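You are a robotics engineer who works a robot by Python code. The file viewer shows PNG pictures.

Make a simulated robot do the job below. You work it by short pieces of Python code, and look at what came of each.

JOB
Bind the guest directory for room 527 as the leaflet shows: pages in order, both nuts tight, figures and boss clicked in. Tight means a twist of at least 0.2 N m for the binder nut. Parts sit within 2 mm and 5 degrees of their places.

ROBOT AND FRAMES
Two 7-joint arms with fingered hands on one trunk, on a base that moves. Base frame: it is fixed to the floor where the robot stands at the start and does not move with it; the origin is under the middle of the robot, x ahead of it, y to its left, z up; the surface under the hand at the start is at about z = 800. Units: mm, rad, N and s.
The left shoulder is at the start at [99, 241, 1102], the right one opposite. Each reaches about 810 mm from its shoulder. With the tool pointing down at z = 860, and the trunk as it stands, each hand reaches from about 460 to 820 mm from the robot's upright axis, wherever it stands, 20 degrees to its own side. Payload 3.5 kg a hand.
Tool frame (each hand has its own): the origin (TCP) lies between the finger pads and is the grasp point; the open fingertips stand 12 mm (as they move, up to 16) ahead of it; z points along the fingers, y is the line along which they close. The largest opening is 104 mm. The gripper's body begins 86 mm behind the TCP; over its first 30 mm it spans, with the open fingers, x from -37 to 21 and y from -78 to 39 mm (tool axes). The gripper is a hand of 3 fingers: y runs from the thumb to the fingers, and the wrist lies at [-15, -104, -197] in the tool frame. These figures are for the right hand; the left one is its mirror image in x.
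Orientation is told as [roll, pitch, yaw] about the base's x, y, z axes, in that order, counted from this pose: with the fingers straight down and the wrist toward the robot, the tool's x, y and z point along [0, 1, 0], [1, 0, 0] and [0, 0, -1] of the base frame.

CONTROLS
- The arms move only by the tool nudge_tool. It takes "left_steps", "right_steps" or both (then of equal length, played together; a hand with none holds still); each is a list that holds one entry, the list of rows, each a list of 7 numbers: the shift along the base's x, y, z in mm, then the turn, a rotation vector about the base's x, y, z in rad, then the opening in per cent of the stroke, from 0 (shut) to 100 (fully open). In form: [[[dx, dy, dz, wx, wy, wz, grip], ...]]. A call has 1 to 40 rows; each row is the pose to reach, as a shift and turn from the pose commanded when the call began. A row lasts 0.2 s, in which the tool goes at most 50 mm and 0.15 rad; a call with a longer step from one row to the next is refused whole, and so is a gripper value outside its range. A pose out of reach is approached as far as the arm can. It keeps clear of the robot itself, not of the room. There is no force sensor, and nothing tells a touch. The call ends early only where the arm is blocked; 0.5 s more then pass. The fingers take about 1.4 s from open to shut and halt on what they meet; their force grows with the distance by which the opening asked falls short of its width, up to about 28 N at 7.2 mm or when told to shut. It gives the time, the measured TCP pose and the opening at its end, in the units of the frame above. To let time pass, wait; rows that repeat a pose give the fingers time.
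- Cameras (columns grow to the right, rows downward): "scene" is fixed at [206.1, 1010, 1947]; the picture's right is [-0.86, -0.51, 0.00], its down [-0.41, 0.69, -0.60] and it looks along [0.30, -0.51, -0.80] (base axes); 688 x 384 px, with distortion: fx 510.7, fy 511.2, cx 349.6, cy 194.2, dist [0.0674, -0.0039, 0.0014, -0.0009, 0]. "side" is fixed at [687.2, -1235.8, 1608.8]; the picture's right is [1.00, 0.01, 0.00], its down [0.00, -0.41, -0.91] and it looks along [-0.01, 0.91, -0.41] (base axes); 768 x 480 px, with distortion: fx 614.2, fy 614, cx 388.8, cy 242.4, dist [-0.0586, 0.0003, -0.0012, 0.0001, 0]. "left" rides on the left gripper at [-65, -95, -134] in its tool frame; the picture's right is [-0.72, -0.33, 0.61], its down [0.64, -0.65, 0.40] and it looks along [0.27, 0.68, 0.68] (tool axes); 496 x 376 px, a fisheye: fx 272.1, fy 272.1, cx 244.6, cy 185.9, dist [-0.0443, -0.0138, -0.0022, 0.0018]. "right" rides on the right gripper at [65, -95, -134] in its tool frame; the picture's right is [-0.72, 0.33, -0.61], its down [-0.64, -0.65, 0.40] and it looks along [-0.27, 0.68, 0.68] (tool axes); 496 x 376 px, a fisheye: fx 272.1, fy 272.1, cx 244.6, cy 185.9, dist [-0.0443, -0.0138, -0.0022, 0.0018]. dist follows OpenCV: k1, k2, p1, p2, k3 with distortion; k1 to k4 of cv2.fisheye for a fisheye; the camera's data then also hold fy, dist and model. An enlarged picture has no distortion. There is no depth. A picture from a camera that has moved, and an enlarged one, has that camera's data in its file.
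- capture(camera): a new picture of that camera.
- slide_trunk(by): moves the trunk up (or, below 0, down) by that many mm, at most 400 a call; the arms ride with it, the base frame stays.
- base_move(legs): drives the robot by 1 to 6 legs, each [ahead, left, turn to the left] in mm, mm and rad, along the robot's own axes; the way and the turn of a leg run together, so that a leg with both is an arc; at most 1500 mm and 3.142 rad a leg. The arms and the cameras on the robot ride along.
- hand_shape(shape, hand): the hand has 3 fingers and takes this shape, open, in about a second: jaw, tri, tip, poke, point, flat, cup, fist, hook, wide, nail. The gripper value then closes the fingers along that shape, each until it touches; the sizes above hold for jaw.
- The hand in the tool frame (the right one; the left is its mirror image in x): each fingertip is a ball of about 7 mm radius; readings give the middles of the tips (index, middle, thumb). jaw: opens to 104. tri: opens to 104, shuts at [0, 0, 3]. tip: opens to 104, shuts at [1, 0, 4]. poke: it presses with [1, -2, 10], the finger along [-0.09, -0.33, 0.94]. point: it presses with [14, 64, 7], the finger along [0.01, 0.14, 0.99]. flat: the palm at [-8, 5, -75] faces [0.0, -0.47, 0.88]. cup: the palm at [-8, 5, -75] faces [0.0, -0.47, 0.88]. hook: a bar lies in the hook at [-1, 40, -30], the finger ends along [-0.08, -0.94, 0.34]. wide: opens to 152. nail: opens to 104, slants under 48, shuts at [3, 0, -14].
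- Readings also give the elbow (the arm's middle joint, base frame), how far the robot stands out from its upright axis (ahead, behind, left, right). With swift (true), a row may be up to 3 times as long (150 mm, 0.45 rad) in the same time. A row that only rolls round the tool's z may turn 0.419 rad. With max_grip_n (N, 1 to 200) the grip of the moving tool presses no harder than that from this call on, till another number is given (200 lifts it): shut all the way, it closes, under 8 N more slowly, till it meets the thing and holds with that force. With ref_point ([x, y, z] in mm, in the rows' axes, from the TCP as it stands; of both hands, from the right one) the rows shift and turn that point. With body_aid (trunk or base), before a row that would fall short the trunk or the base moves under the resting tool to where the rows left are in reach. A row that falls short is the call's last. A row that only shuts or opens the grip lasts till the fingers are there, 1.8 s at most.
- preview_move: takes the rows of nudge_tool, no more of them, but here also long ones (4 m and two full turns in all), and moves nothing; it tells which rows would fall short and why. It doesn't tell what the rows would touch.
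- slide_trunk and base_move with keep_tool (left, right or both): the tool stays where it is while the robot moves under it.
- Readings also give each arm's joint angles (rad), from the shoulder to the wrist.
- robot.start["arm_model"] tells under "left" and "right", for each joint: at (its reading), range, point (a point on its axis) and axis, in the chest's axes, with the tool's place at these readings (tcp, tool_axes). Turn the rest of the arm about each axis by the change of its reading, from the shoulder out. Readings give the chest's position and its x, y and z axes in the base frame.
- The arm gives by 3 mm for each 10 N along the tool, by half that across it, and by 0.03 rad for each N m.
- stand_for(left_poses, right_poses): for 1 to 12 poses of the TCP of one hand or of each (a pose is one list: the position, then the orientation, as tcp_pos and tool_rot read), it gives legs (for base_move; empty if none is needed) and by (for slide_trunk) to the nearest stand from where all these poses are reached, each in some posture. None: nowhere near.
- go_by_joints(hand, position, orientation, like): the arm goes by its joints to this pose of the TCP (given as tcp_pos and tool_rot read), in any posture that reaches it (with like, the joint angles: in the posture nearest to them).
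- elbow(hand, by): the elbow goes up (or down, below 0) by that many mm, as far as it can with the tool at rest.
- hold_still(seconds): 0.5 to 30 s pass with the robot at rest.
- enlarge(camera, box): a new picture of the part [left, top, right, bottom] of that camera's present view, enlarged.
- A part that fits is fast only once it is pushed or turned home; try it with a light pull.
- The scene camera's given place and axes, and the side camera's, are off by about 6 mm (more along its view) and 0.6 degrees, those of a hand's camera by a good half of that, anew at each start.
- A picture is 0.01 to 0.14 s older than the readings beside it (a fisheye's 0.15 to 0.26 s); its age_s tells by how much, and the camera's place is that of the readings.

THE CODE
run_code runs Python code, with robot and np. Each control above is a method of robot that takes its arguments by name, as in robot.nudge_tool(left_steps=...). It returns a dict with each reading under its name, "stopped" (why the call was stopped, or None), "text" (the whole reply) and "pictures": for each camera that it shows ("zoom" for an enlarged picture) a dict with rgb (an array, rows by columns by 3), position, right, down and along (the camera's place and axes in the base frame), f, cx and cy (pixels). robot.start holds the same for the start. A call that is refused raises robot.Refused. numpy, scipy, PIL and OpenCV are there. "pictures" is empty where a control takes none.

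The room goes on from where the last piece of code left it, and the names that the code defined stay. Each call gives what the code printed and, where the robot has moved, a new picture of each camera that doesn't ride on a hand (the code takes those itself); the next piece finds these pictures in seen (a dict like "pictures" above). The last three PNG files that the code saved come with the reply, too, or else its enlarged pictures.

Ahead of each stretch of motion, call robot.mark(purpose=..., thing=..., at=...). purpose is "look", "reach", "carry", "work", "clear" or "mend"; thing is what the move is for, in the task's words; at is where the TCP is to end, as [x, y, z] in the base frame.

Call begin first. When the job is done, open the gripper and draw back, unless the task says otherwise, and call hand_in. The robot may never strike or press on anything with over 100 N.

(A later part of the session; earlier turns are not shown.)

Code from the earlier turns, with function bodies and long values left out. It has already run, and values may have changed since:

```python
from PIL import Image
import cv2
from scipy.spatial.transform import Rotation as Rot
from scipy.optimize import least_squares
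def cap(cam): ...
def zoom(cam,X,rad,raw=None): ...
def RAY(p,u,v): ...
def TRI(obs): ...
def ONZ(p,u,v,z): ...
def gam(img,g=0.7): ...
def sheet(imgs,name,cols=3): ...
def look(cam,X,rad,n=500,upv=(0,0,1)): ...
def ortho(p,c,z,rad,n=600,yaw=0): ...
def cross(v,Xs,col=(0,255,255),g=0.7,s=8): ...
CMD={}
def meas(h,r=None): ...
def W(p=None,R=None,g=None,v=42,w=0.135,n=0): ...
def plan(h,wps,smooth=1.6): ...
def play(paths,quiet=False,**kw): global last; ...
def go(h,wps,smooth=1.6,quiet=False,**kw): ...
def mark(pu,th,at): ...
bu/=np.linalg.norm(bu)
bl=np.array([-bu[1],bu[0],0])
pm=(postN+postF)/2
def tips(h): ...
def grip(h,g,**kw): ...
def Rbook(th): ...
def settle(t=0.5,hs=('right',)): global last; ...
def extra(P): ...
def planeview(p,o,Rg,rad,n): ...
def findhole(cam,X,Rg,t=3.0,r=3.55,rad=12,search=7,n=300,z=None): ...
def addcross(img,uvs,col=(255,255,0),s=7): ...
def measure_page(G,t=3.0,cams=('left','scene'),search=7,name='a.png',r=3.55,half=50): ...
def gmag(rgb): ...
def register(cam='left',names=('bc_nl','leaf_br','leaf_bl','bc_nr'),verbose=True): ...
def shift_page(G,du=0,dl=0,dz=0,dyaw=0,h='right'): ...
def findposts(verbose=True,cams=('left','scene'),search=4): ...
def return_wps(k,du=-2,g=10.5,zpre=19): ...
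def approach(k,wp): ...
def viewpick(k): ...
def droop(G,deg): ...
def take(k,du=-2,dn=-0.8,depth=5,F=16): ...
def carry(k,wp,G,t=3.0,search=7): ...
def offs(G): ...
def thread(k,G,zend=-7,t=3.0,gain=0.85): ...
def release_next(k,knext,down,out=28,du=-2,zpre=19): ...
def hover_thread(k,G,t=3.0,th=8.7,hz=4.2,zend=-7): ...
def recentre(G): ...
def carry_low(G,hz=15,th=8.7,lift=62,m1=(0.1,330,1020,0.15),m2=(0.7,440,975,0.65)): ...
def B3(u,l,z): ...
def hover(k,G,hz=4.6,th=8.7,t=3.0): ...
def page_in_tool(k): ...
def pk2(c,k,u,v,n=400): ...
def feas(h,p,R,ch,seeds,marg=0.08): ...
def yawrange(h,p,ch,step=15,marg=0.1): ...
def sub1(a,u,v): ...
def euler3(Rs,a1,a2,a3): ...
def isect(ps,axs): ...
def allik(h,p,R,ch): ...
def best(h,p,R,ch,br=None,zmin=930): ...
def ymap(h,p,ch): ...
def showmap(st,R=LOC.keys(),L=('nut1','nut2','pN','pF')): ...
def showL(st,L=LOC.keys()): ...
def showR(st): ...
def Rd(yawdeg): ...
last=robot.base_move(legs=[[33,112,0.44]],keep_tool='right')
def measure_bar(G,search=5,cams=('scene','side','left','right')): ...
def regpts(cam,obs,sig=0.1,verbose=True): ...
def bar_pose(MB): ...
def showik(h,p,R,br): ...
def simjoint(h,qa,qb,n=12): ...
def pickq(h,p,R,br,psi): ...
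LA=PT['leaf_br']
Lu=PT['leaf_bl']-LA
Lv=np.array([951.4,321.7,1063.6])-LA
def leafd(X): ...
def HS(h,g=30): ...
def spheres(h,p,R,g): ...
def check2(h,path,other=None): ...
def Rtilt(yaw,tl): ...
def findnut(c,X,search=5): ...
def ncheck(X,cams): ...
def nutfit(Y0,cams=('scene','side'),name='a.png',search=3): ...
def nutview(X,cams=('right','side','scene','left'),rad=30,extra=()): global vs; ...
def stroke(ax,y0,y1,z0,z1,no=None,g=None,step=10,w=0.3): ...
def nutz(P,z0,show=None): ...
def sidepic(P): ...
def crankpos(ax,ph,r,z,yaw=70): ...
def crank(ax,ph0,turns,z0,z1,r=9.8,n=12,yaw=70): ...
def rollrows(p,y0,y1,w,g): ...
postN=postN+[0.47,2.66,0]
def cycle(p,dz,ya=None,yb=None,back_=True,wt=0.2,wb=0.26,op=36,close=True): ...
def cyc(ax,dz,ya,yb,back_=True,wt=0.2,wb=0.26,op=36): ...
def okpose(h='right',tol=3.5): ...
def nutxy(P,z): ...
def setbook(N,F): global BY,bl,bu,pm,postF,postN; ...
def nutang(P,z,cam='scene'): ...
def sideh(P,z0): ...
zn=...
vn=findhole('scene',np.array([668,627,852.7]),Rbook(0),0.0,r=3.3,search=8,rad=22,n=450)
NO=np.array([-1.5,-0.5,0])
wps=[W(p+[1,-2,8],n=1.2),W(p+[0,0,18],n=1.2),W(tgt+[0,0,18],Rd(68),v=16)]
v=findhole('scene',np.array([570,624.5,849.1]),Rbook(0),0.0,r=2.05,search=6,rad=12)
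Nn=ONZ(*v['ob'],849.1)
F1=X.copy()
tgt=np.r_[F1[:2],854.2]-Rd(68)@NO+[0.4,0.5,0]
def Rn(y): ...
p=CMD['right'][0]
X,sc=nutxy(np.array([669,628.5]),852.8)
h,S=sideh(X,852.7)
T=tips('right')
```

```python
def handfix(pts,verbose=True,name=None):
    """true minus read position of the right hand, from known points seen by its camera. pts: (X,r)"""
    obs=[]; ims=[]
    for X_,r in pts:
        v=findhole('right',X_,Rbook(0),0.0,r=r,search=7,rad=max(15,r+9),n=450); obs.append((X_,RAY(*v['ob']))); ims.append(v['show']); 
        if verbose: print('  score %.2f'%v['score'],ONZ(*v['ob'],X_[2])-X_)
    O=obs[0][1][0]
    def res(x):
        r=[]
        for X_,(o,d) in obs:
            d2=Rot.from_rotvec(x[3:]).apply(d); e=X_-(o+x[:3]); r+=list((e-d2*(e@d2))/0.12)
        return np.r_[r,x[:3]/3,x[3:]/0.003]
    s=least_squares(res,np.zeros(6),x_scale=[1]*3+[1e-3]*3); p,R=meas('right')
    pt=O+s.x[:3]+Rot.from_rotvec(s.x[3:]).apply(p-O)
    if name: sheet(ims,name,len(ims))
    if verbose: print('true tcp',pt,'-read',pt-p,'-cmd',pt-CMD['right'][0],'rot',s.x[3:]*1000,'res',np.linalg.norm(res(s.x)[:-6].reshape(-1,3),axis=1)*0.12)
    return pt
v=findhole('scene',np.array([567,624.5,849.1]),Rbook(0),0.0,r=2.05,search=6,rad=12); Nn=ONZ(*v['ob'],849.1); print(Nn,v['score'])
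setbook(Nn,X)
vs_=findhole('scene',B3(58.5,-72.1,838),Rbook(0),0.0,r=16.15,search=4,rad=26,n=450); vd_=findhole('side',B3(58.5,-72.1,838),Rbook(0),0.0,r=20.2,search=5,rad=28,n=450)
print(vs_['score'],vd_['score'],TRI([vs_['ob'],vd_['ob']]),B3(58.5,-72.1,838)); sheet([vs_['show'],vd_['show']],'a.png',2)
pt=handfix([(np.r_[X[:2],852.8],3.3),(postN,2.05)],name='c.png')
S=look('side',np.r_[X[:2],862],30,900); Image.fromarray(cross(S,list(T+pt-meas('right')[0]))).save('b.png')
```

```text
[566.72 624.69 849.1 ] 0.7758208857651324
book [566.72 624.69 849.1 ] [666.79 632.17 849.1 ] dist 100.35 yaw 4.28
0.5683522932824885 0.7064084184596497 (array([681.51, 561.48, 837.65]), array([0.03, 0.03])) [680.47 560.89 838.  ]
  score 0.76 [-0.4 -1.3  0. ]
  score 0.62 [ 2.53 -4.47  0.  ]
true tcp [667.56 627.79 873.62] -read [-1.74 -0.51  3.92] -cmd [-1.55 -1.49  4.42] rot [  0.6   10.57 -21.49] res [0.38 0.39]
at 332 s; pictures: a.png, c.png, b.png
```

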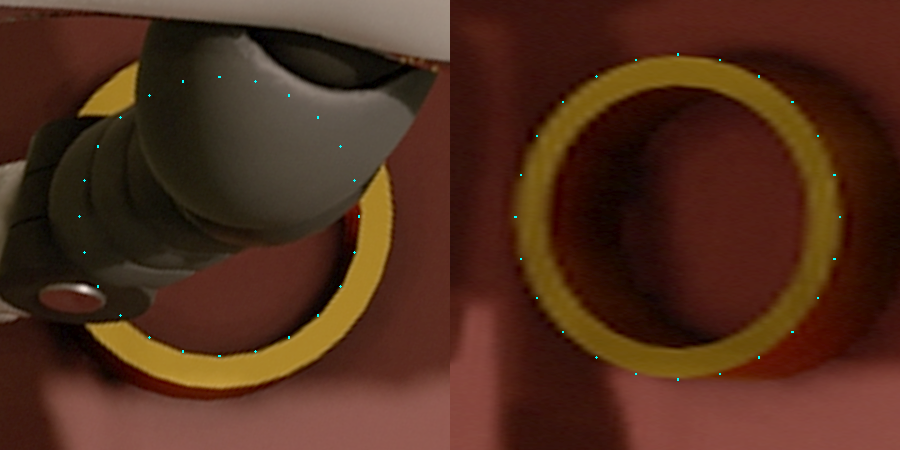

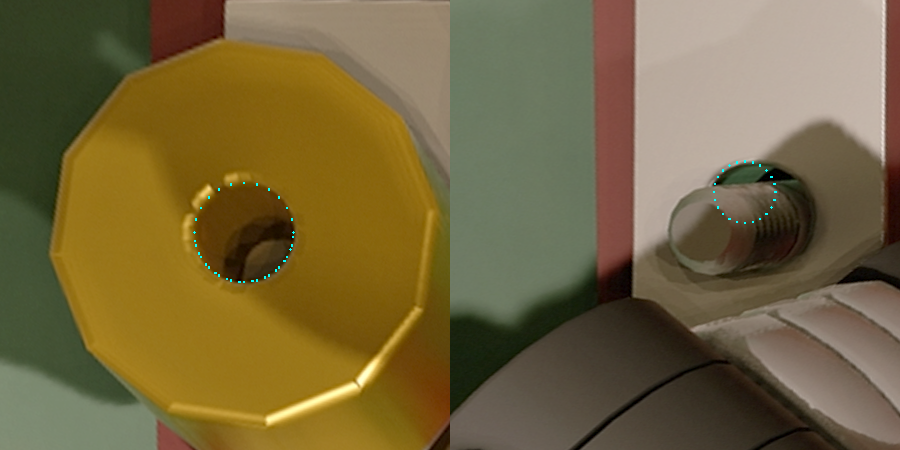

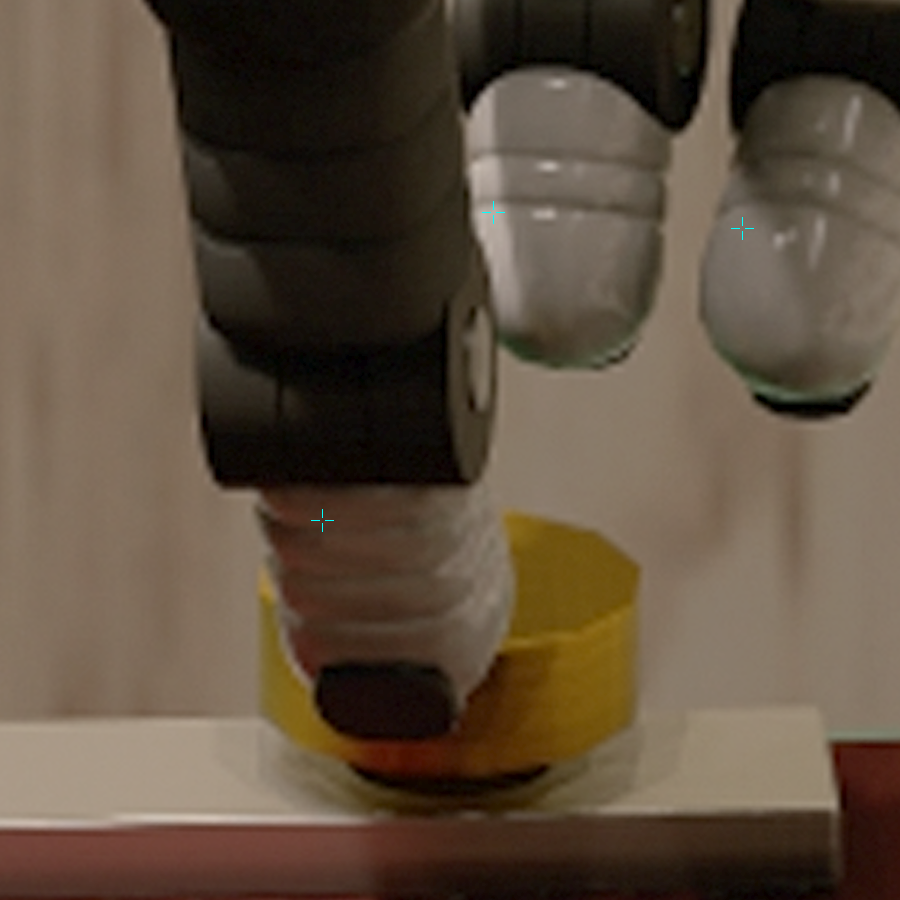

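```python
def Rn(y): return Rtilt(y,4)
p=CMD['right'][0]; tgt=np.r_[p[:2]+[-7.2,5.2],852.2]
mark('mend','binder nut (far post)',tgt)
go('right',[W(np.r_[tgt[:2],867],Rn(72),n=1.5),W(tgt,n=2.5)],1.0,quiet=True); settle()
X,sc=nutxy(X,852.8); print(X,sc,nutang(X,852.8)[0])
def nomtips(op):
    t=np.array([[6.2,7+0.505*op,4.2],[-11,7+0.505*op,3.9],[0.1,-8-0.515*op,2.9]]); return CMD['right'][0]+t@CMD['right'][1].T
def gripview(X,op=38):
    T=nomtips(op); ims=[cross(look('side',np.r_[X[:2],850],32,640),list(T)+[np.r_[X[:2],839]]),cross(ortho(zoom('scene',X,50),X,849,38,640,0),list(T)+[X])]
    sheet(ims,'b.png',2)
gripview(X)
v=findhole('right',X,Rbook(0),0.0,r=3.3,search=5,rad=15,n=450); print(v['score'],ONZ(*v['ob'],X[2])-X)
Image.fromarray(cross(look('right',X,34,600),[X])).save('c.png')
```

```text
right t=334.0 tcp [662.7 633.6 852.2] err [ 0.79 -0.88  0.  ] rot err mrad [-2.64 -2.29  5.16] w 38.9 
   q [ 1.89  0.44 -1.91  1.62 -1.87  0.62 -2.58] elbow [616.5, 249.2, 1119.6] tips [[6.3, 25.7, 4.7], [-11.0, 26.5, 4.1], [0.3, -28.0, 2.8]] stopped None
[666.8  632.18 852.8 ] 0.7534739784533865 26.1
0.791958255287252 [-0.18 -1.16  0.  ]
at 334 s; pictures: scene, side, b.png, c.png
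```

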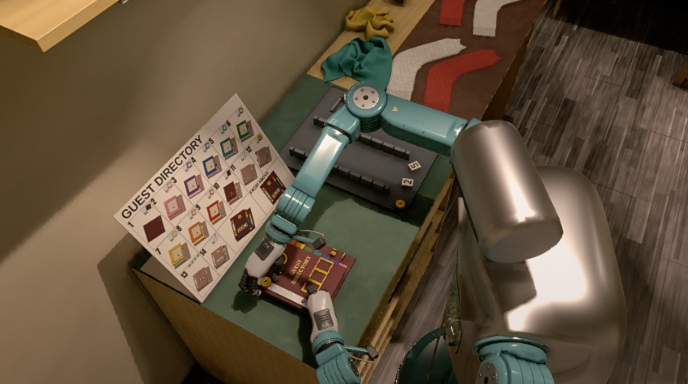

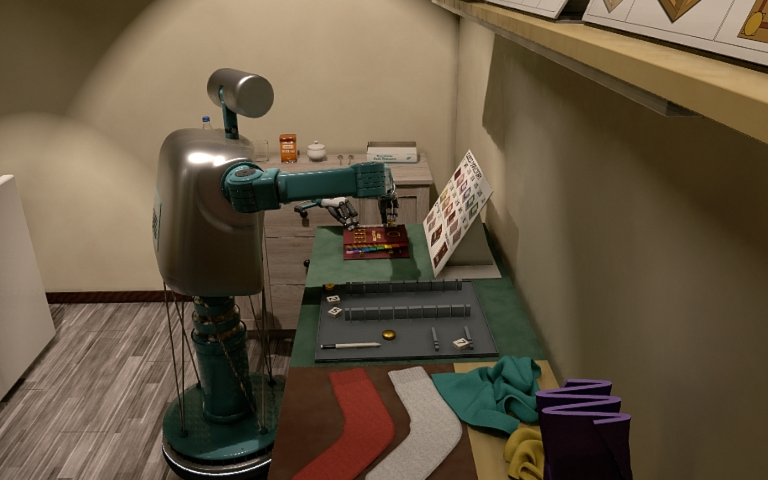

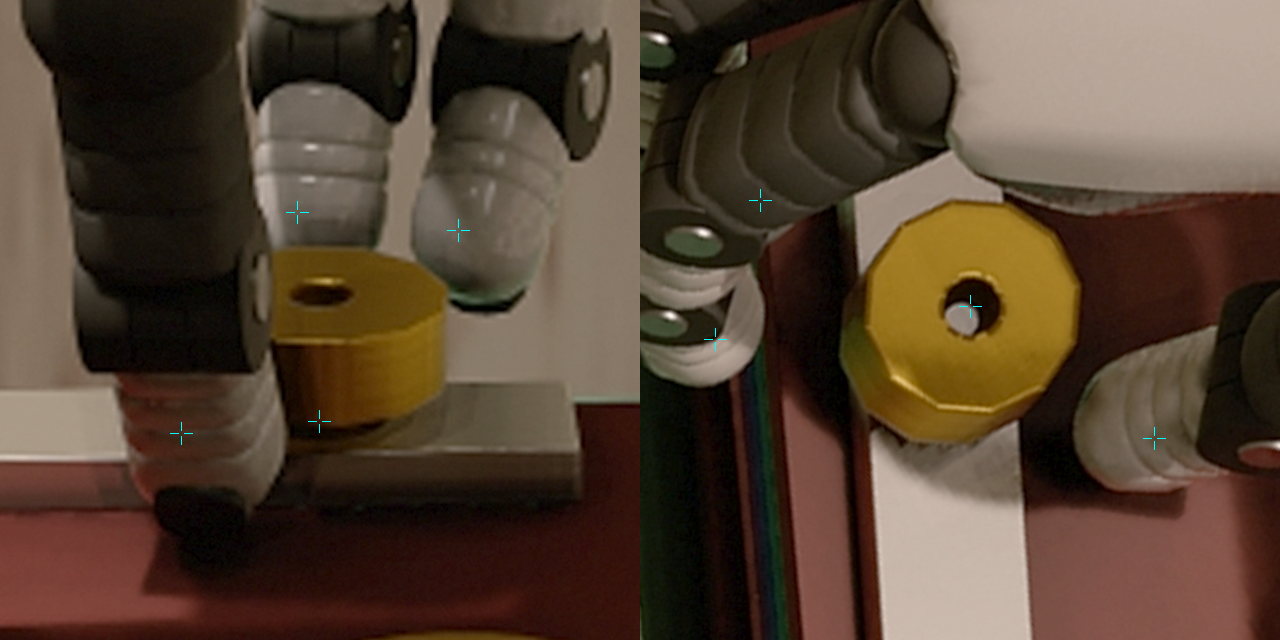

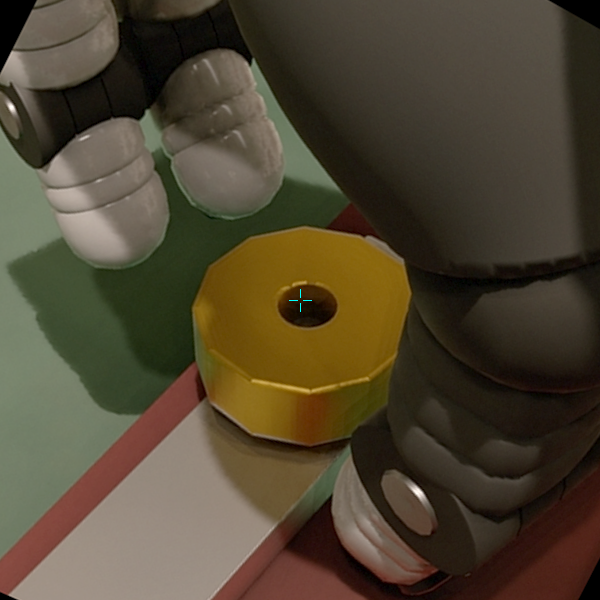

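```python
p=CMD['right'][0]+[0.5,-1.5,0]
mark('mend','binder nut (far post)',p)
play({'right':[(p,Rn(72),38),(p,Rn(72),0)]},max_grip_n=12,quiet=True); settle(0.6)
X1,sc=nutxy(X,852.8); print(X1,sc)
gripview(X1,18)
Image.fromarray(cross(look('right',X1,34,600),[X1])).save('c.png')
```

```text
right t=336.3 tcp [663.  634.2 851.6] err [ 0.59  1.22 -0.6 ] rot err mrad [-2.64 -2.29  5.16] w 18.8 
   q [ 1.91  0.44 -1.93  1.63 -1.86  0.61 -2.57] elbow [618.2, 250.7, 1124.8] tips [[5.6, 13.9, 3.9], [-10.9, 13.6, 3.7], [0.2, -19.0, 2.8]] stopped None
[666.87 632.14 852.8 ] 0.7472952564533378
at 336 s; pictures: scene, side, b.png, c.png
```

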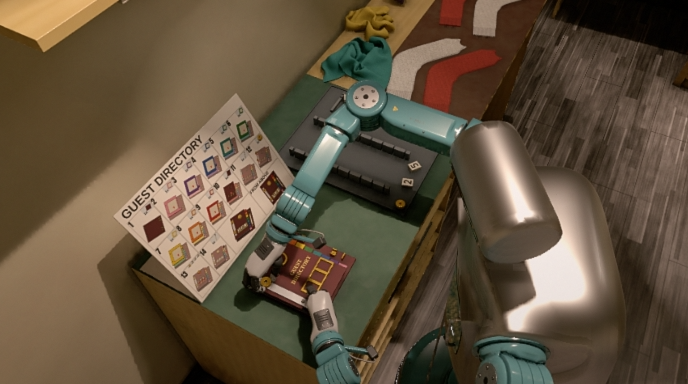

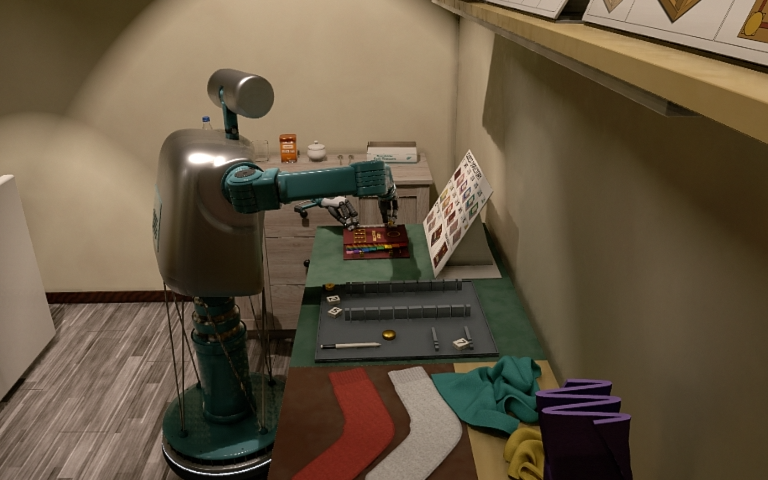

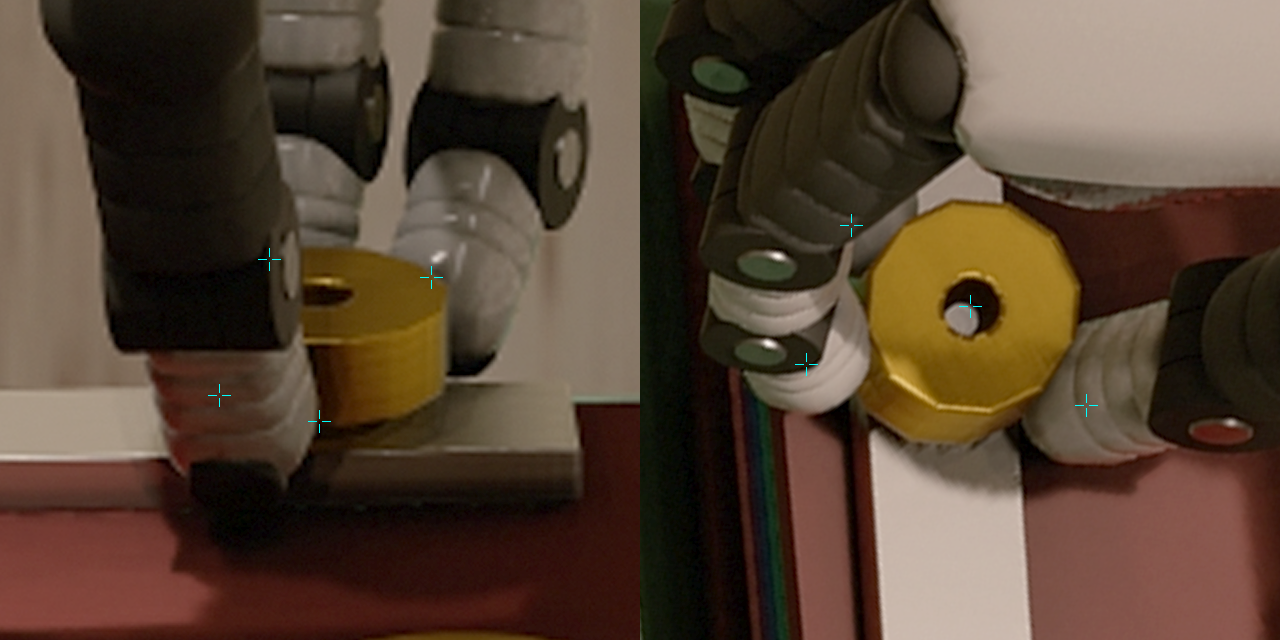

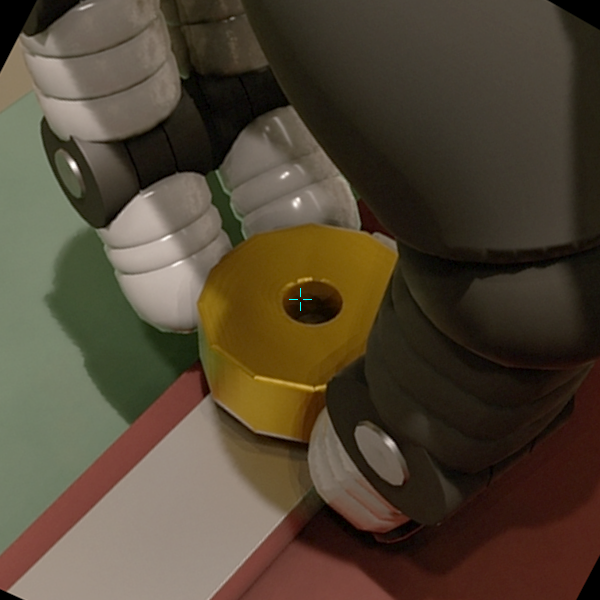

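```python
NO=np.array([-2.6,-1.3,0]); p,R=CMD['right']; a_cmd=p+R@NO; bias=np.r_[X1[:2]-a_cmd[:2],0]; print('bias',bias)
C=np.array([546,602.]); d=X1[:2]-C; r0=np.linalg.norm(d); t0=np.arctan2(d[1],d[0]); wps=[]
for f in np.linspace(0.2,1,5):
    t=t0-np.radians(19.5)*f; Rr=Rn(72-32*f); A=np.r_[C+r0*np.array([np.cos(t),np.sin(t)]),a_cmd[2]+0.2*f]-bias*(1-0.4*f)
    wps.append(W(A-Rr@NO,Rr,n=1.5))
axc=A.copy(); print(axc)
mark('mend','guest directory',wps[-1]['p'])
go('right',wps,1.5,quiet=True); settle(hs=('right','left'))
Xe=np.r_[axc[:2]+bias[:2]*0.6,852.8]
X,sc=nutxy(Xe,852.8); print(X,sc,nutang(X,852.8)[0])
v=findhole('scene',np.r_[X[:2]-100.2*np.array([np.cos(-0.265),np.sin(-0.265)]),849.1],Rbook(0),0.0,r=2.05,search=6,rad=12); print(v['score']); setbook(ONZ(*v['ob'],849.1),X)
gripview(X,18); Image.fromarray(cross(look('right',X,34,600),[X])).save('c.png')
```

```text
bias [2.39 1.19 0.  ]
[668.56 589.35 852.31]
right t=339.2 tcp [667.7 592.  853.7] err [-0.19 -0.17  1.3 ] rot err mrad [ 4.22 -1.92  2.01] w 0.0 
   q [ 1.88  0.49 -1.87  1.86 -2.31  1.05 -1.75] elbow [622.7, 237.0, 1118.1] tips [[6.0, -3.9, 1.9], [-12.1, 1.1, 1.7], [-2.4, 0.1, 1.1]] stopped None
left t=339.2 tcp [541.8 602.1 844.4] err [-2.36  1.92  4.76] rot err mrad [-3.66 -1.99  1.84] w 0.1 
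   q [ 0.59  0.66 -0.77  2.1   1.13 -0.51 -0.37] elbow [142.5, 862.7, 877.6] tips [[-6.0, 0.4, 2.9], [11.7, 3.0, 3.0], [3.0, 3.7, 1.9]] stopped None
[670.26 591.09 852.8 ] 0.4008605921114808 19.7
0.8094363807685687
book [571.84 623.22 849.1 ] [670.26 591.09 849.1 ] dist 103.54 yaw -18.08
at 342 s; pictures: scene, side, b.png, c.png
```

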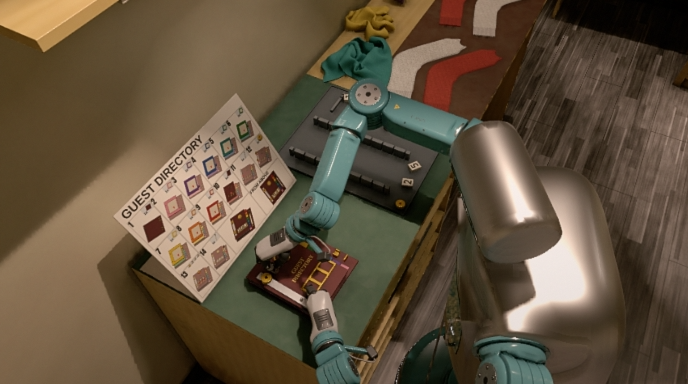

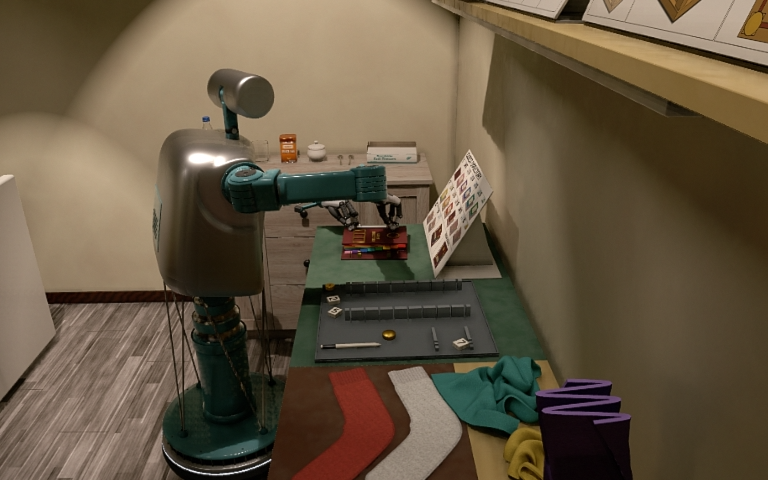

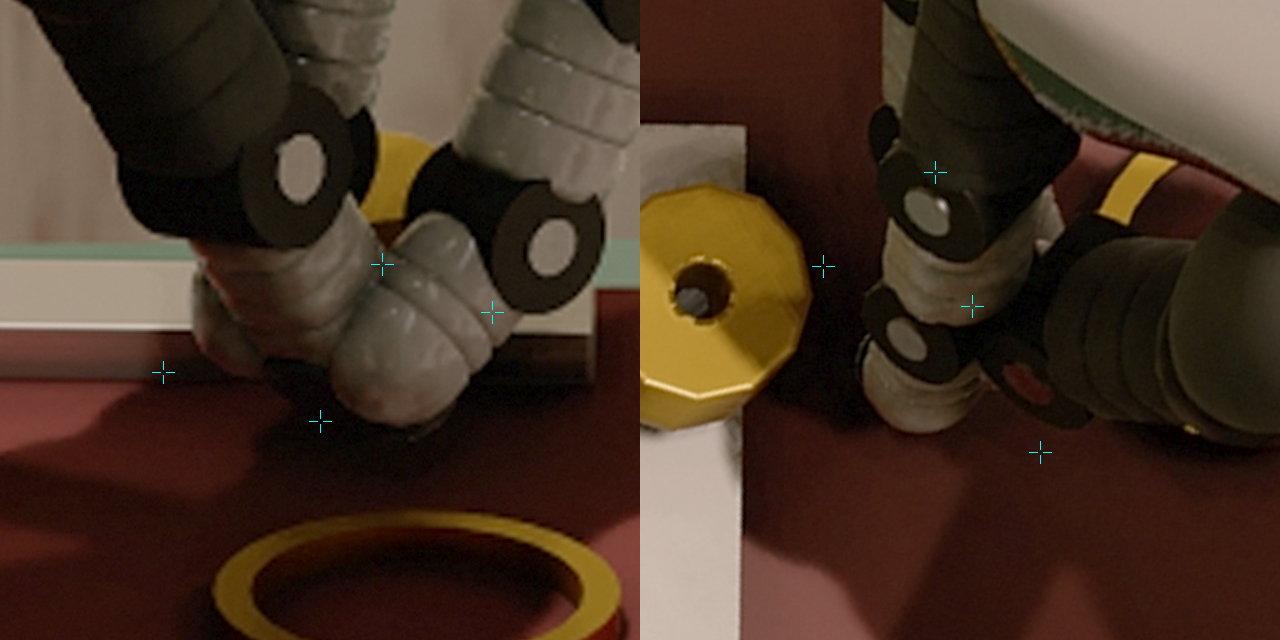

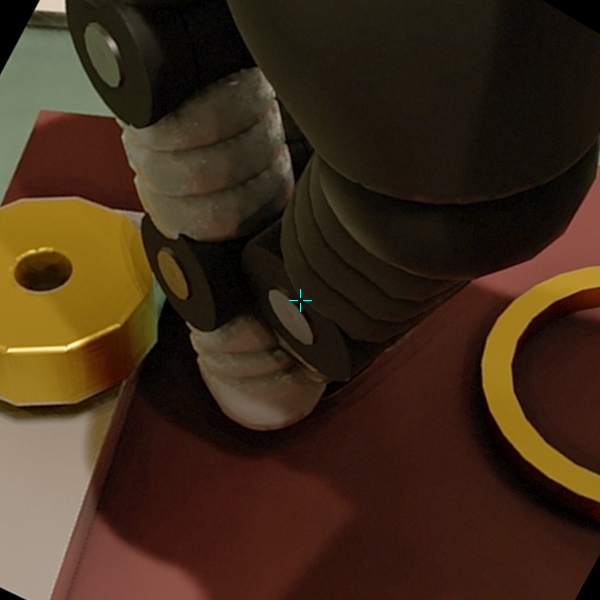

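```python
X,sc=nutxy(np.array([672,623.]),852.8); print(X,sc,nutang(X,852.8)[0])
v=findhole('scene',np.array([571.8,623.2,849.1]),Rbook(0),0.0,r=2.05,search=3,rad=12); setbook(ONZ(*v['ob'],849.1),X)
NO=np.array([-2.3,-0.5,0])
def bias(y): f=(72-y)/139; return np.array([2.1-1.0*f,0.8-0.8*f,0])
def npose(P,z,y): R=Rn(y); return np.r_[P[:2],z]-bias(y)-np.r_[(R@NO)[:2],0],R
tgt,R=npose(X,852.7,72); p=CMD['right'][0]; print(tgt)
wps=[W(p+[0,-1,17],Rn(48),10,n=2),W(tgt+[0,0,17],R,38,w=0.135),W(tgt,n=2.5)]
check2('right',plan('right',wps,1.0),[(CMD['left'][0],CMD['left'][1],0)])
mark('mend','binder nut (far post)',tgt)
go('right',wps,1.0,quiet=True); settle()
X,sc=nutxy(X,852.8); print(X,sc,nutang(X,852.8)[0]); print(sideh(X,852.7)[0])
gripview(X,38); Image.fromarray(cross(look('right',X,34,600),[X])).save('c.png')
```

```text
[672.01 623.22 852.8 ] 0.7308764797166327 12.5
book [571.64 623.36 849.1 ] [672.01 623.22 849.1 ] dist 100.37 yaw -0.08
[667.88 623.61 852.7 ]
leaflet   101  104  106  105  106  106  104  100   99
zmin      845  853  858  858  857  856  850  843  840
other      56   67   76   75   75   77   76   75   75
ikerr       0    0    0    0    0    0    0    0    0
marg       57   61   66   72   60   40   38   39   39
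q end [ 1.86  0.48 -1.86  1.64 -1.88  0.65 -2.61] elbow [ 619.  237. 1113.]
right t=344.7 tcp [666.8 622.  853.1] err [-1.08 -1.61  0.4 ] rot err mrad [-3.94  0.21  8.3 ] w 39.0 
   q [ 1.9   0.47 -1.92  1.64 -1.85  0.61 -2.61] elbow [617.4, 239.3, 1124.1] tips [[5.9, 26.4, 4.4], [-10.9, 26.6, 4.0], [-1.0, -27.2, 3.3]] stopped None
[672.12 623.16 852.8 ] 0.7350433491182861 12.5
852.6
at 345 s; pictures: scene, side, b.png, c.png
```

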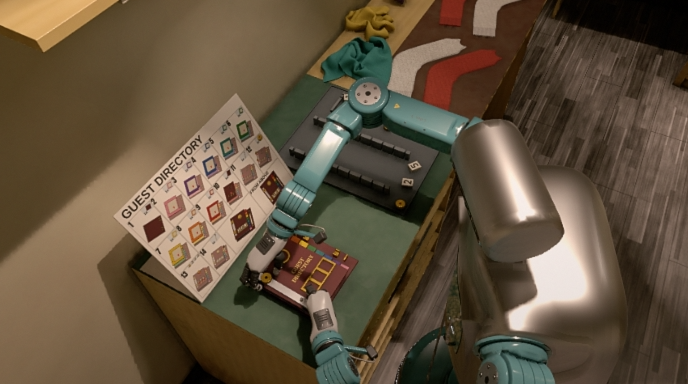

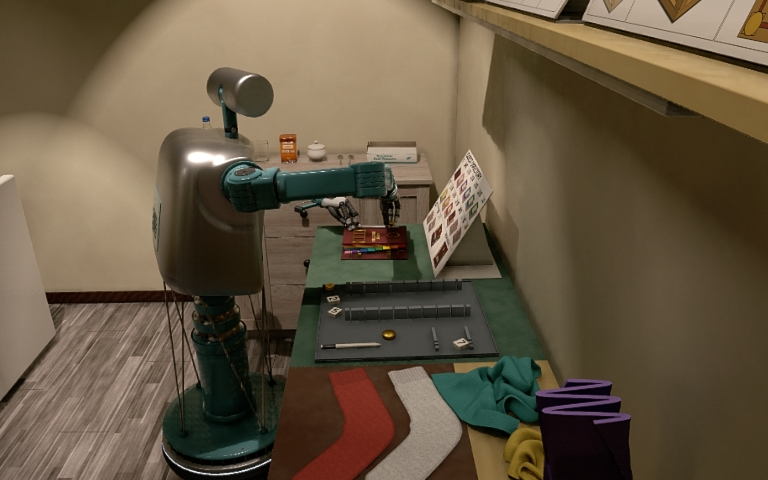

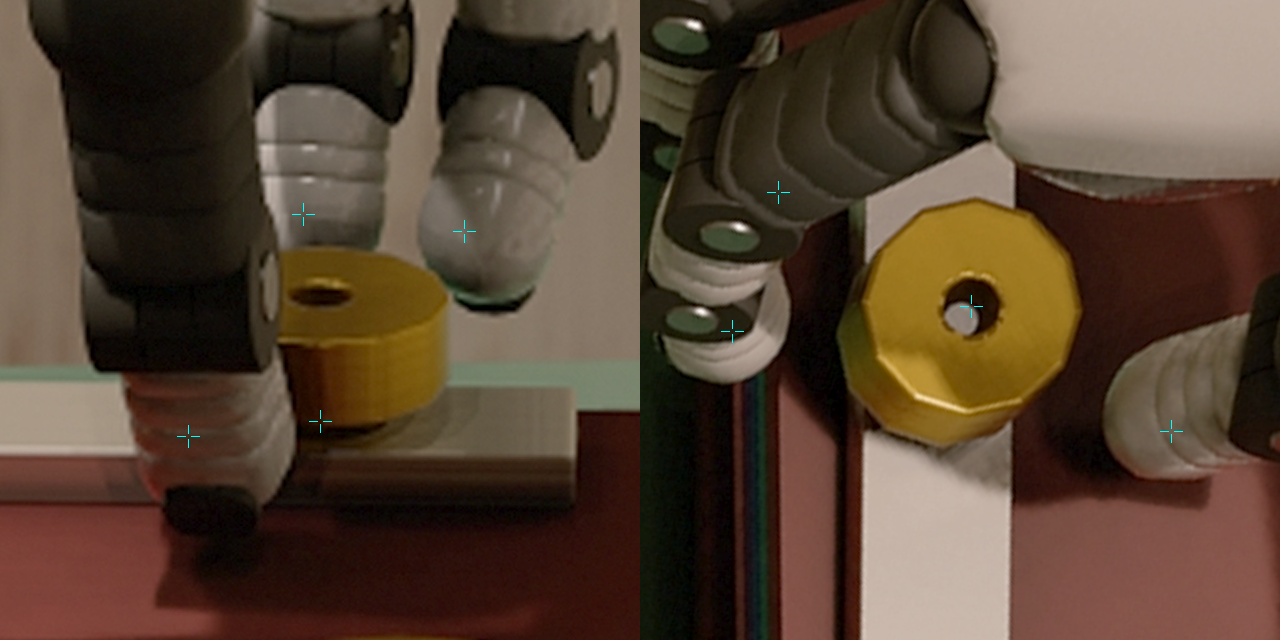

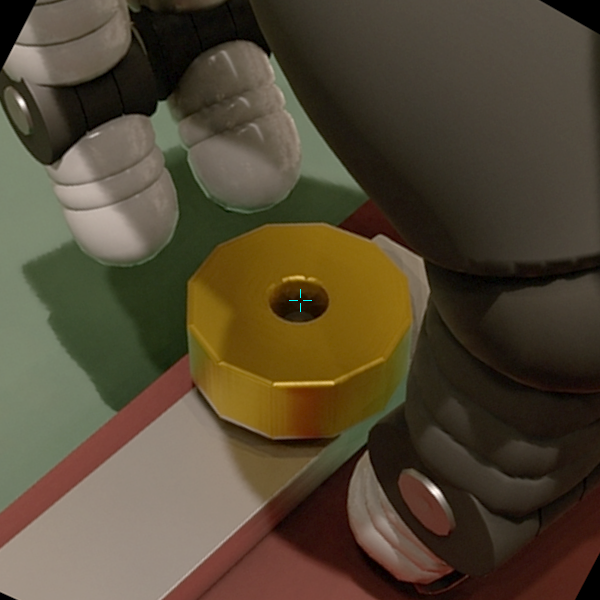

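```python
def nturn(P,y0,y1,z0,z1,g=0,w=0.145):
    n=int(np.ceil(abs(np.radians(y1-y0))/w+0.8)); s=np.r_[0.6,np.ones(max(n-2,0)),0.6][:max(n,2)]; f=np.cumsum(s)/s.sum()
    return [(*npose(P,z0+(z1-z0)*a,y0+(y1-y0)*a),g) for a in f]
LH=[(CMD['left'][0],CMD['left'][1],0)]
check2('right',nturn(X,72,-65,852.7,852.5,36),LH)
def nutintool():
    """nut's hole and facet angle as the right hand's own camera sees them"""
    p,R=meas('right'); Xe=np.r_[(p+R@NO)[:2],zn]
    v=findhole('right',Xe,Rbook(0),0.0,r=3.3,search=6,rad=15,n=450); src=v['ob'][0]; Y=ONZ(*v['ob'],zn)
    Rc=np.array([src['right'],src['down'],src['along']]).T
    a,_=nutang(Y,zn,'right'); yaw=np.degrees(np.arctan2(R[1,1],R[0,1]))
    return (R.T@(Y-p))[:2].round(1),round(float((a-yaw)%30),1),round(float(v['score']),2)
def ystat(tag=''):
    p,R=meas('right'); e=1000*Rot.from_matrix(R@CMD['right'][1].T).as_rotvec()
    print(tag,'t %.1f'%last['time'],'err',(p-CMD['right'][0]).round(1),'yawerr %.1f'%e[2],'w',last['right_grip_width'],last['right_fingertips']); return e[2]
zn=852.8; print(nutintool())
postF=np.r_[X[:2],849.1]
mark('work','binder nut (far post)',npose(postF,852.6,5)[0])
grip('right',0,max_grip_n=12,quiet=True)
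play({'right':nturn(postF,72,5,852.7,852.6)},quiet=True); settle(hs=()); ystat(); print(nutintool())
gripview(np.r_[X[:2],zn],18); Image.fromarray(cross(look('right',X,34,600),[X])).save('c.png')
```

```text
leaflet    96   93   90   87   85   84   83   83   84   85   84   84   85   87   89   92   96   98
zmin      840  840  840  840  840  840  840  840  840  840  840  840  840  840  840  840  840  840
other      71   59   50   40   32   28   29   36   47   49   48   49   52   57   62   69   77   82
ikerr       0    0    0    0    0    0    0    0    0    0    0    0    0    0    0    0    0   72
marg       58   67   65   59   56   56   57   58   50   44   38   33   28   24   19   12    3    0
q end [ 1.71 -0.4  -1.91  0.26 -1.83  1.9  -0.89] elbow [ 497.  465. 1074.]
(array([-4.6,  2.7]), 29.8, 0.76)
 t 349.6 err [ 0.7 -0.4  2. ] yawerr 9.7 w 11.2 [[7.5, 10.0, 3.9], [-11.1, 11.8, 3.8], [-1.2, -13.8, 2.1]]
(array([-4.8,  0.1]), 26.0, 0.64)
at 350 s; pictures: scene, side, b.png, c.png
```

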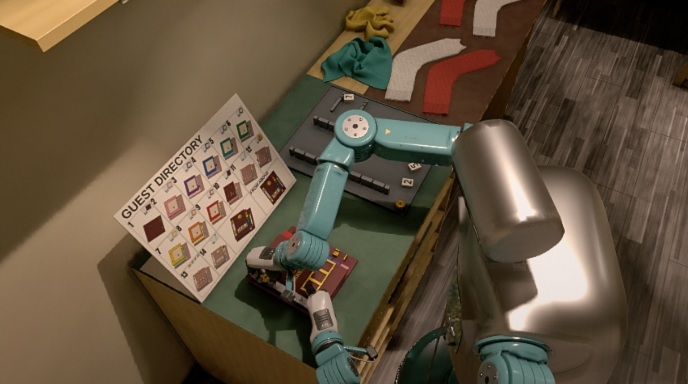

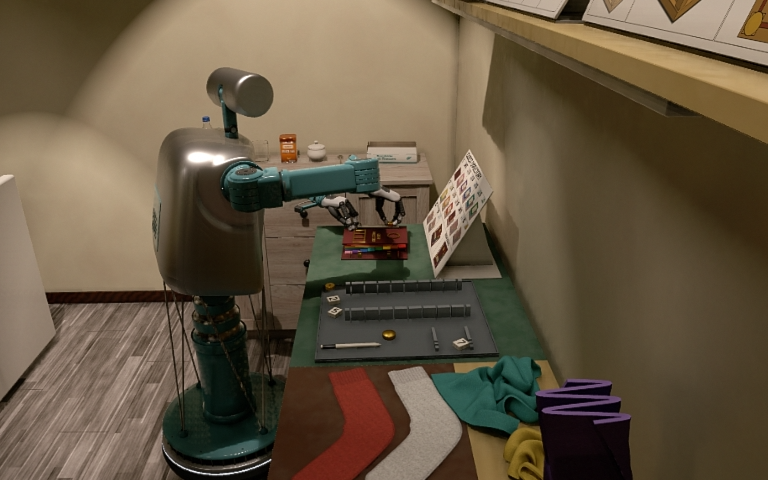

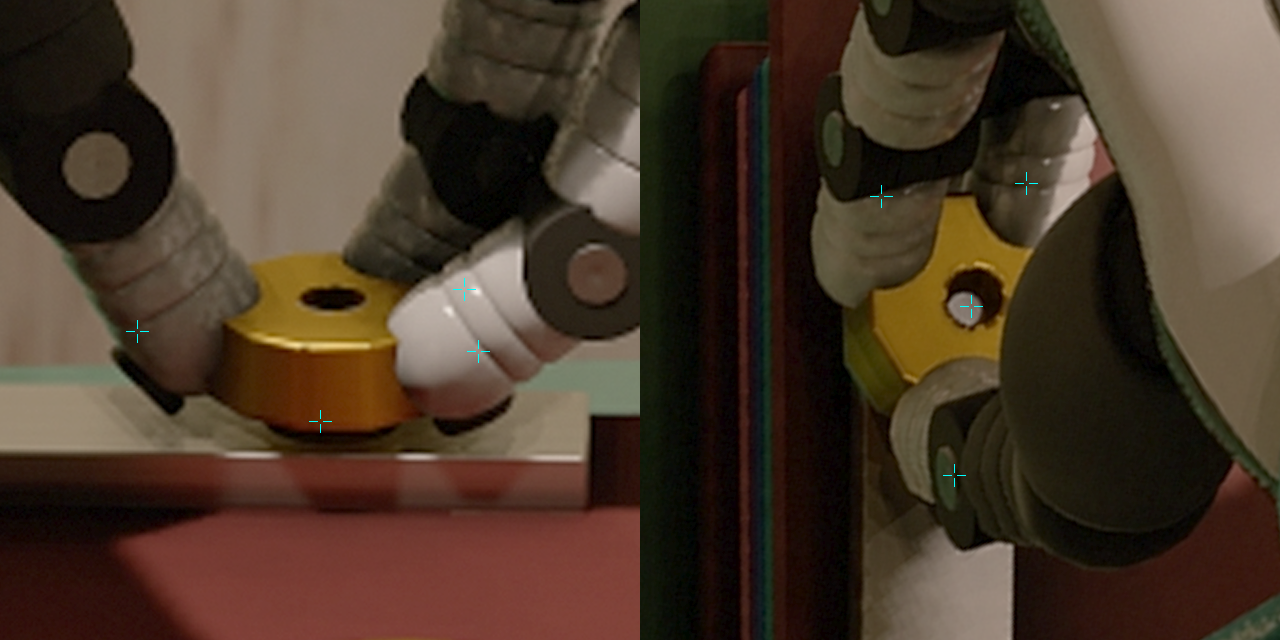

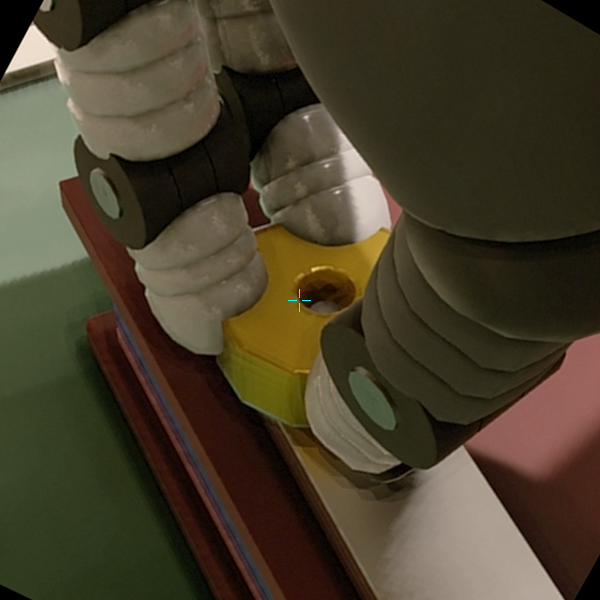

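```python
def camsnap():
    rw=cap('right'); return [robot.enlarge(camera='right',box=b)['pictures']['zoom'] for b in ([20,20,170,170],[150,10,300,130],[20,170,170,320],[300,10,440,120],[200,290,330,376])]
def camrot(A,B):
    """turn of the hand (mrad, base axes) and shift between two sets of pictures of the hand camera"""
    da=[];db=[]
    for a,b in zip(A,B):
        ga=cv2.cvtColor(gam(a['rgb'],0.6),cv2.COLOR_RGB2GRAY); gb=cv2.cvtColor(gam(b['rgb'],0.6),cv2.COLOR_RGB2GRAY)
        pts=cv2.goodFeaturesToTrack(cv2.GaussianBlur(ga,(0,0),1.5),60,0.08,14,blockSize=7)
        if pts is None: continue
        p2,st,er=cv2.calcOpticalFlowPyrLK(ga,gb,pts,None,winSize=(31,31),maxLevel=3); p3,_,_=cv2.calcOpticalFlowPyrLK(gb,ga,p2,None,winSize=(31,31),maxLevel=3)
        ok=(st[:,0]==1)&(np.linalg.norm(p3-pts,axis=2)[:,0]<0.3)
        M=np.array([a['right'],a['down'],a['along']]).T
        for u,w in zip(pts[ok,0],p2[ok,0]):
            for L,t in ((da,u),(db,w)):
                d=M@[(t[0]-a['cx'])/a['f'],(t[1]-a['cy'])/a['f'],1]; L.append(d/np.linalg.norm(d))
    da=np.array(da); db=np.array(db); o=np.array(A[0]['position'])
    n=np.cross(Lu,Lv); n/=np.linalg.norm(n)
    with np.errstate(all='ignore'):
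        tl=((LA-o)@n)/(da@n); tb=(834-o[2])/da[:,2]
    tl[tl<0]=1e4; tb[tb<0]=1e4; Pb=o+da*tb[:,None]; onbook=(np.abs((Pb-pm)@bu)<105)&((Pb-pm)@bl<20)&((Pb-pm)@bl>-180)
    t=np.where(onbook,tb,np.minimum(tl,np.minimum(tb*1.25,1500))); P=da*t[:,None]
    def res(x):
        d=Rot.from_rotvec(x[:3]/1000).inv().apply(P-x[3:]); d/=np.linalg.norm(d,axis=1)[:,None]; return 1000*(d-db).ravel()
    s=least_squares(res,np.zeros(6),loss='cauchy',f_scale=0.3); r=np.linalg.norm(res(s.x).reshape(-1,3),axis=1)
    print('  n',len(r),'book',onbook.sum(),'median res %.2f mrad'%np.median(r),'turn',s.x[:3].round(1),'shift',s.x[3:].round(2)); return s.x
A=camsnap(); sheet([cv2.resize(a['rgb'],(330,330)) for a in A],'c.png',5)
mark('work','binder nut (far post)',CMD['right'][0])
grip('right',38,quiet=True); settle(hs=()); ystat('open')
B=camsnap(); camrot(A,B)
X,sc=nutxy(postF,852.6); print(X,sc,nutang(X,852.6)[0],nutang(X,852.6,'right')[0]); h,S=sideh(X,852.6); print(h,nutz(X,852.6))
Image.fromarray(cross(S,[np.r_[X[:2],852.7],np.r_[X[:2],839]])).save('a.png')
gripview(X,38)
```

```text
open t 351.8 err [-0.2 -0.4  2.8] yawerr 10.0 w 45.4 [[7.0, 27.2, 4.1], [-11.1, 27.0, 3.8], [-0.4, -34.3, 3.3]]
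  n 205 book 67 median res 0.08 mrad turn [0.8 4.2 0.8] shift [ 0.72 -1.08  1.13]
[673.3  622.88 852.6 ] 0.7495708912112367 2.7 9.1
852.17 [673.33 622.88 852.52]
at 352 s; pictures: scene, side, c.png, a.png, b.png
```

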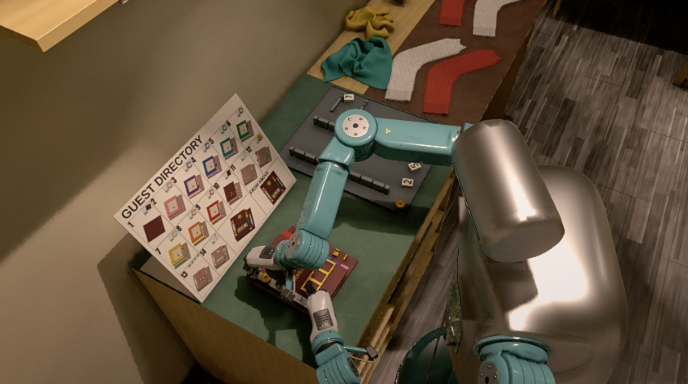

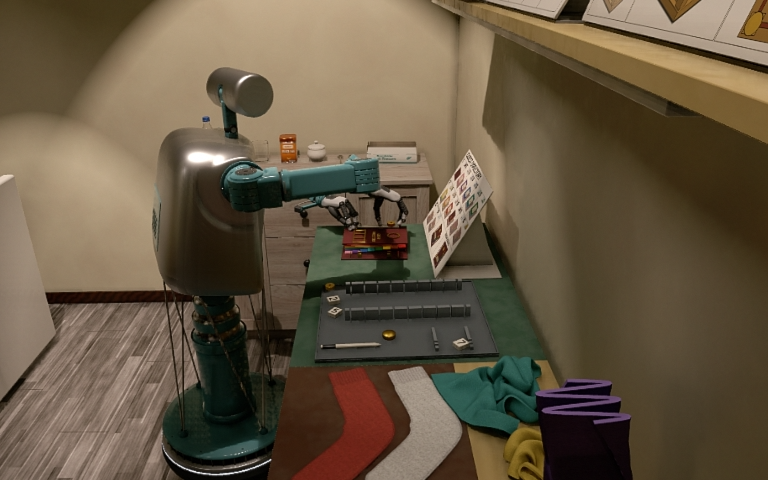

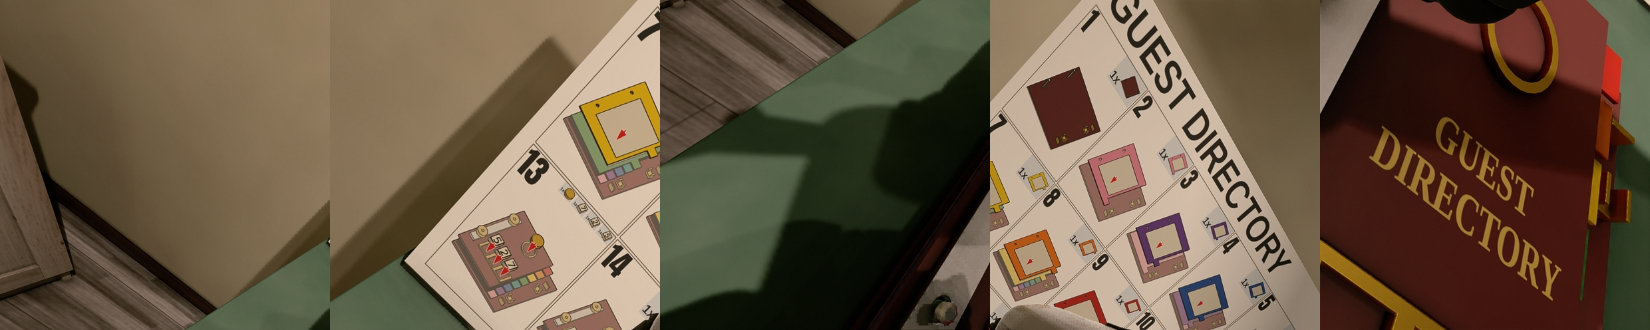

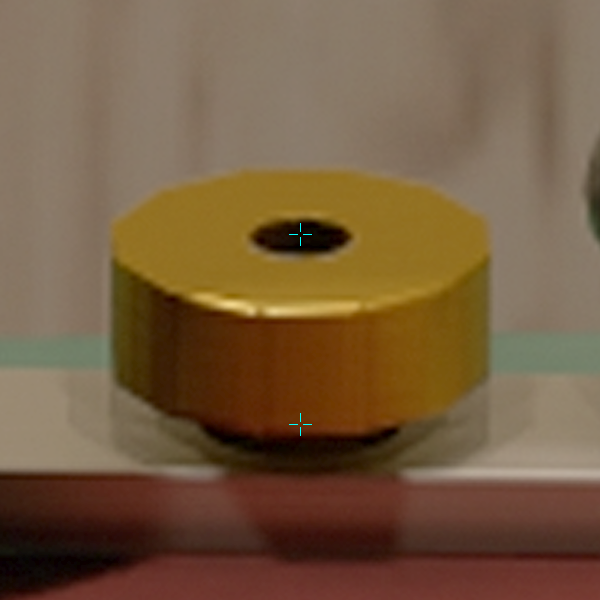

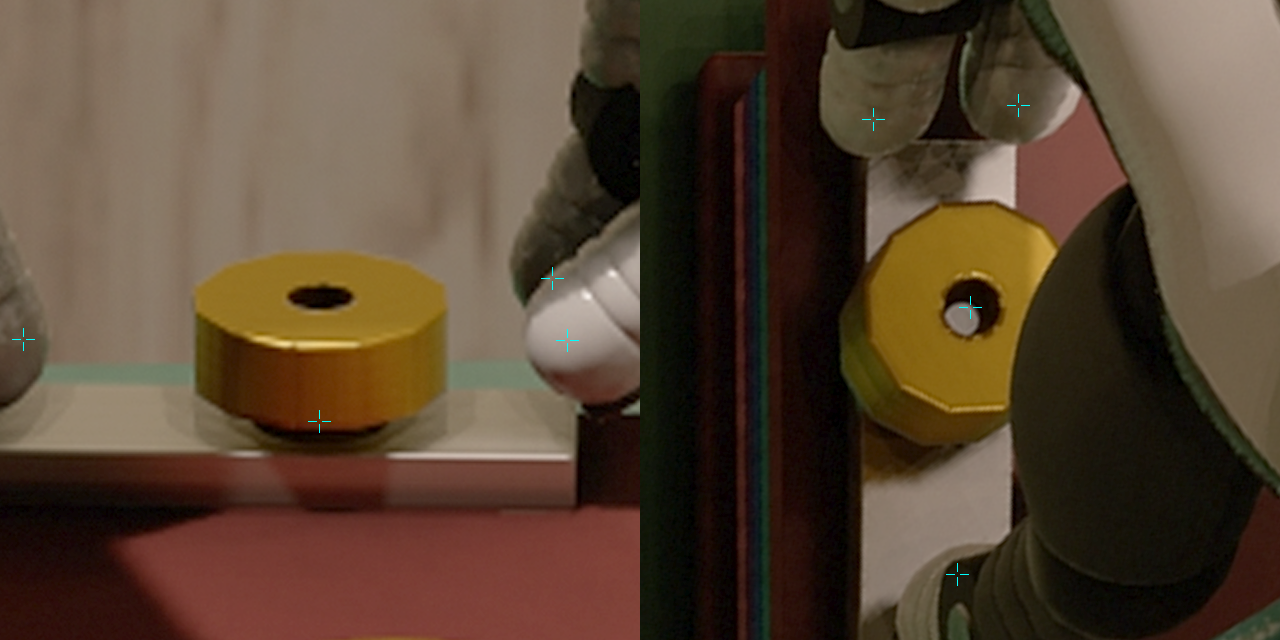

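```python
def bias(y): return np.array([np.interp(y,[-67,-10,72],[1.3,2.2,2.1]),np.interp(y,[-67,5,72],[0,-0.3,0.3]),0])
postF=np.r_[X[:2],849.1]; zn=852.5; GN=16
mark('work','binder nut (far post)',npose(postF,852.4,-47)[0])
p,R=npose(postF,852.5,5)
play({'right':[(p,R,38),(p,R,GN)]},max_grip_n=200,quiet=True); ystat('shut')
play({'right':nturn(postF,5,-47,852.5,852.4,GN)},quiet=True); settle(hs=()); ystat('turned'); print(nutintool())
gripview(np.r_[X[:2],zn],18); Image.fromarray(cross(look('right',X,34,600),[X])).save('c.png')
```

```text
shut t 353.4 err [-1.1 -0.9  2.2] yawerr 9.9 w 19.9 [[6.1, 14.0, 2.9], [-11.2, 15.4, 4.4], [-0.8, -16.5, 2.0]]
turned t 356.2 err [-1.9 -1.4  3.3] yawerr 3.4 w 17.6 [[6.1, 15.5, 4.5], [-10.7, 13.4, 2.9], [-0.6, -16.4, 2.0]]
(array([1.2, 0.6]), 11.7, 0.64)
at 359 s; pictures: scene, side, b.png, c.png
```

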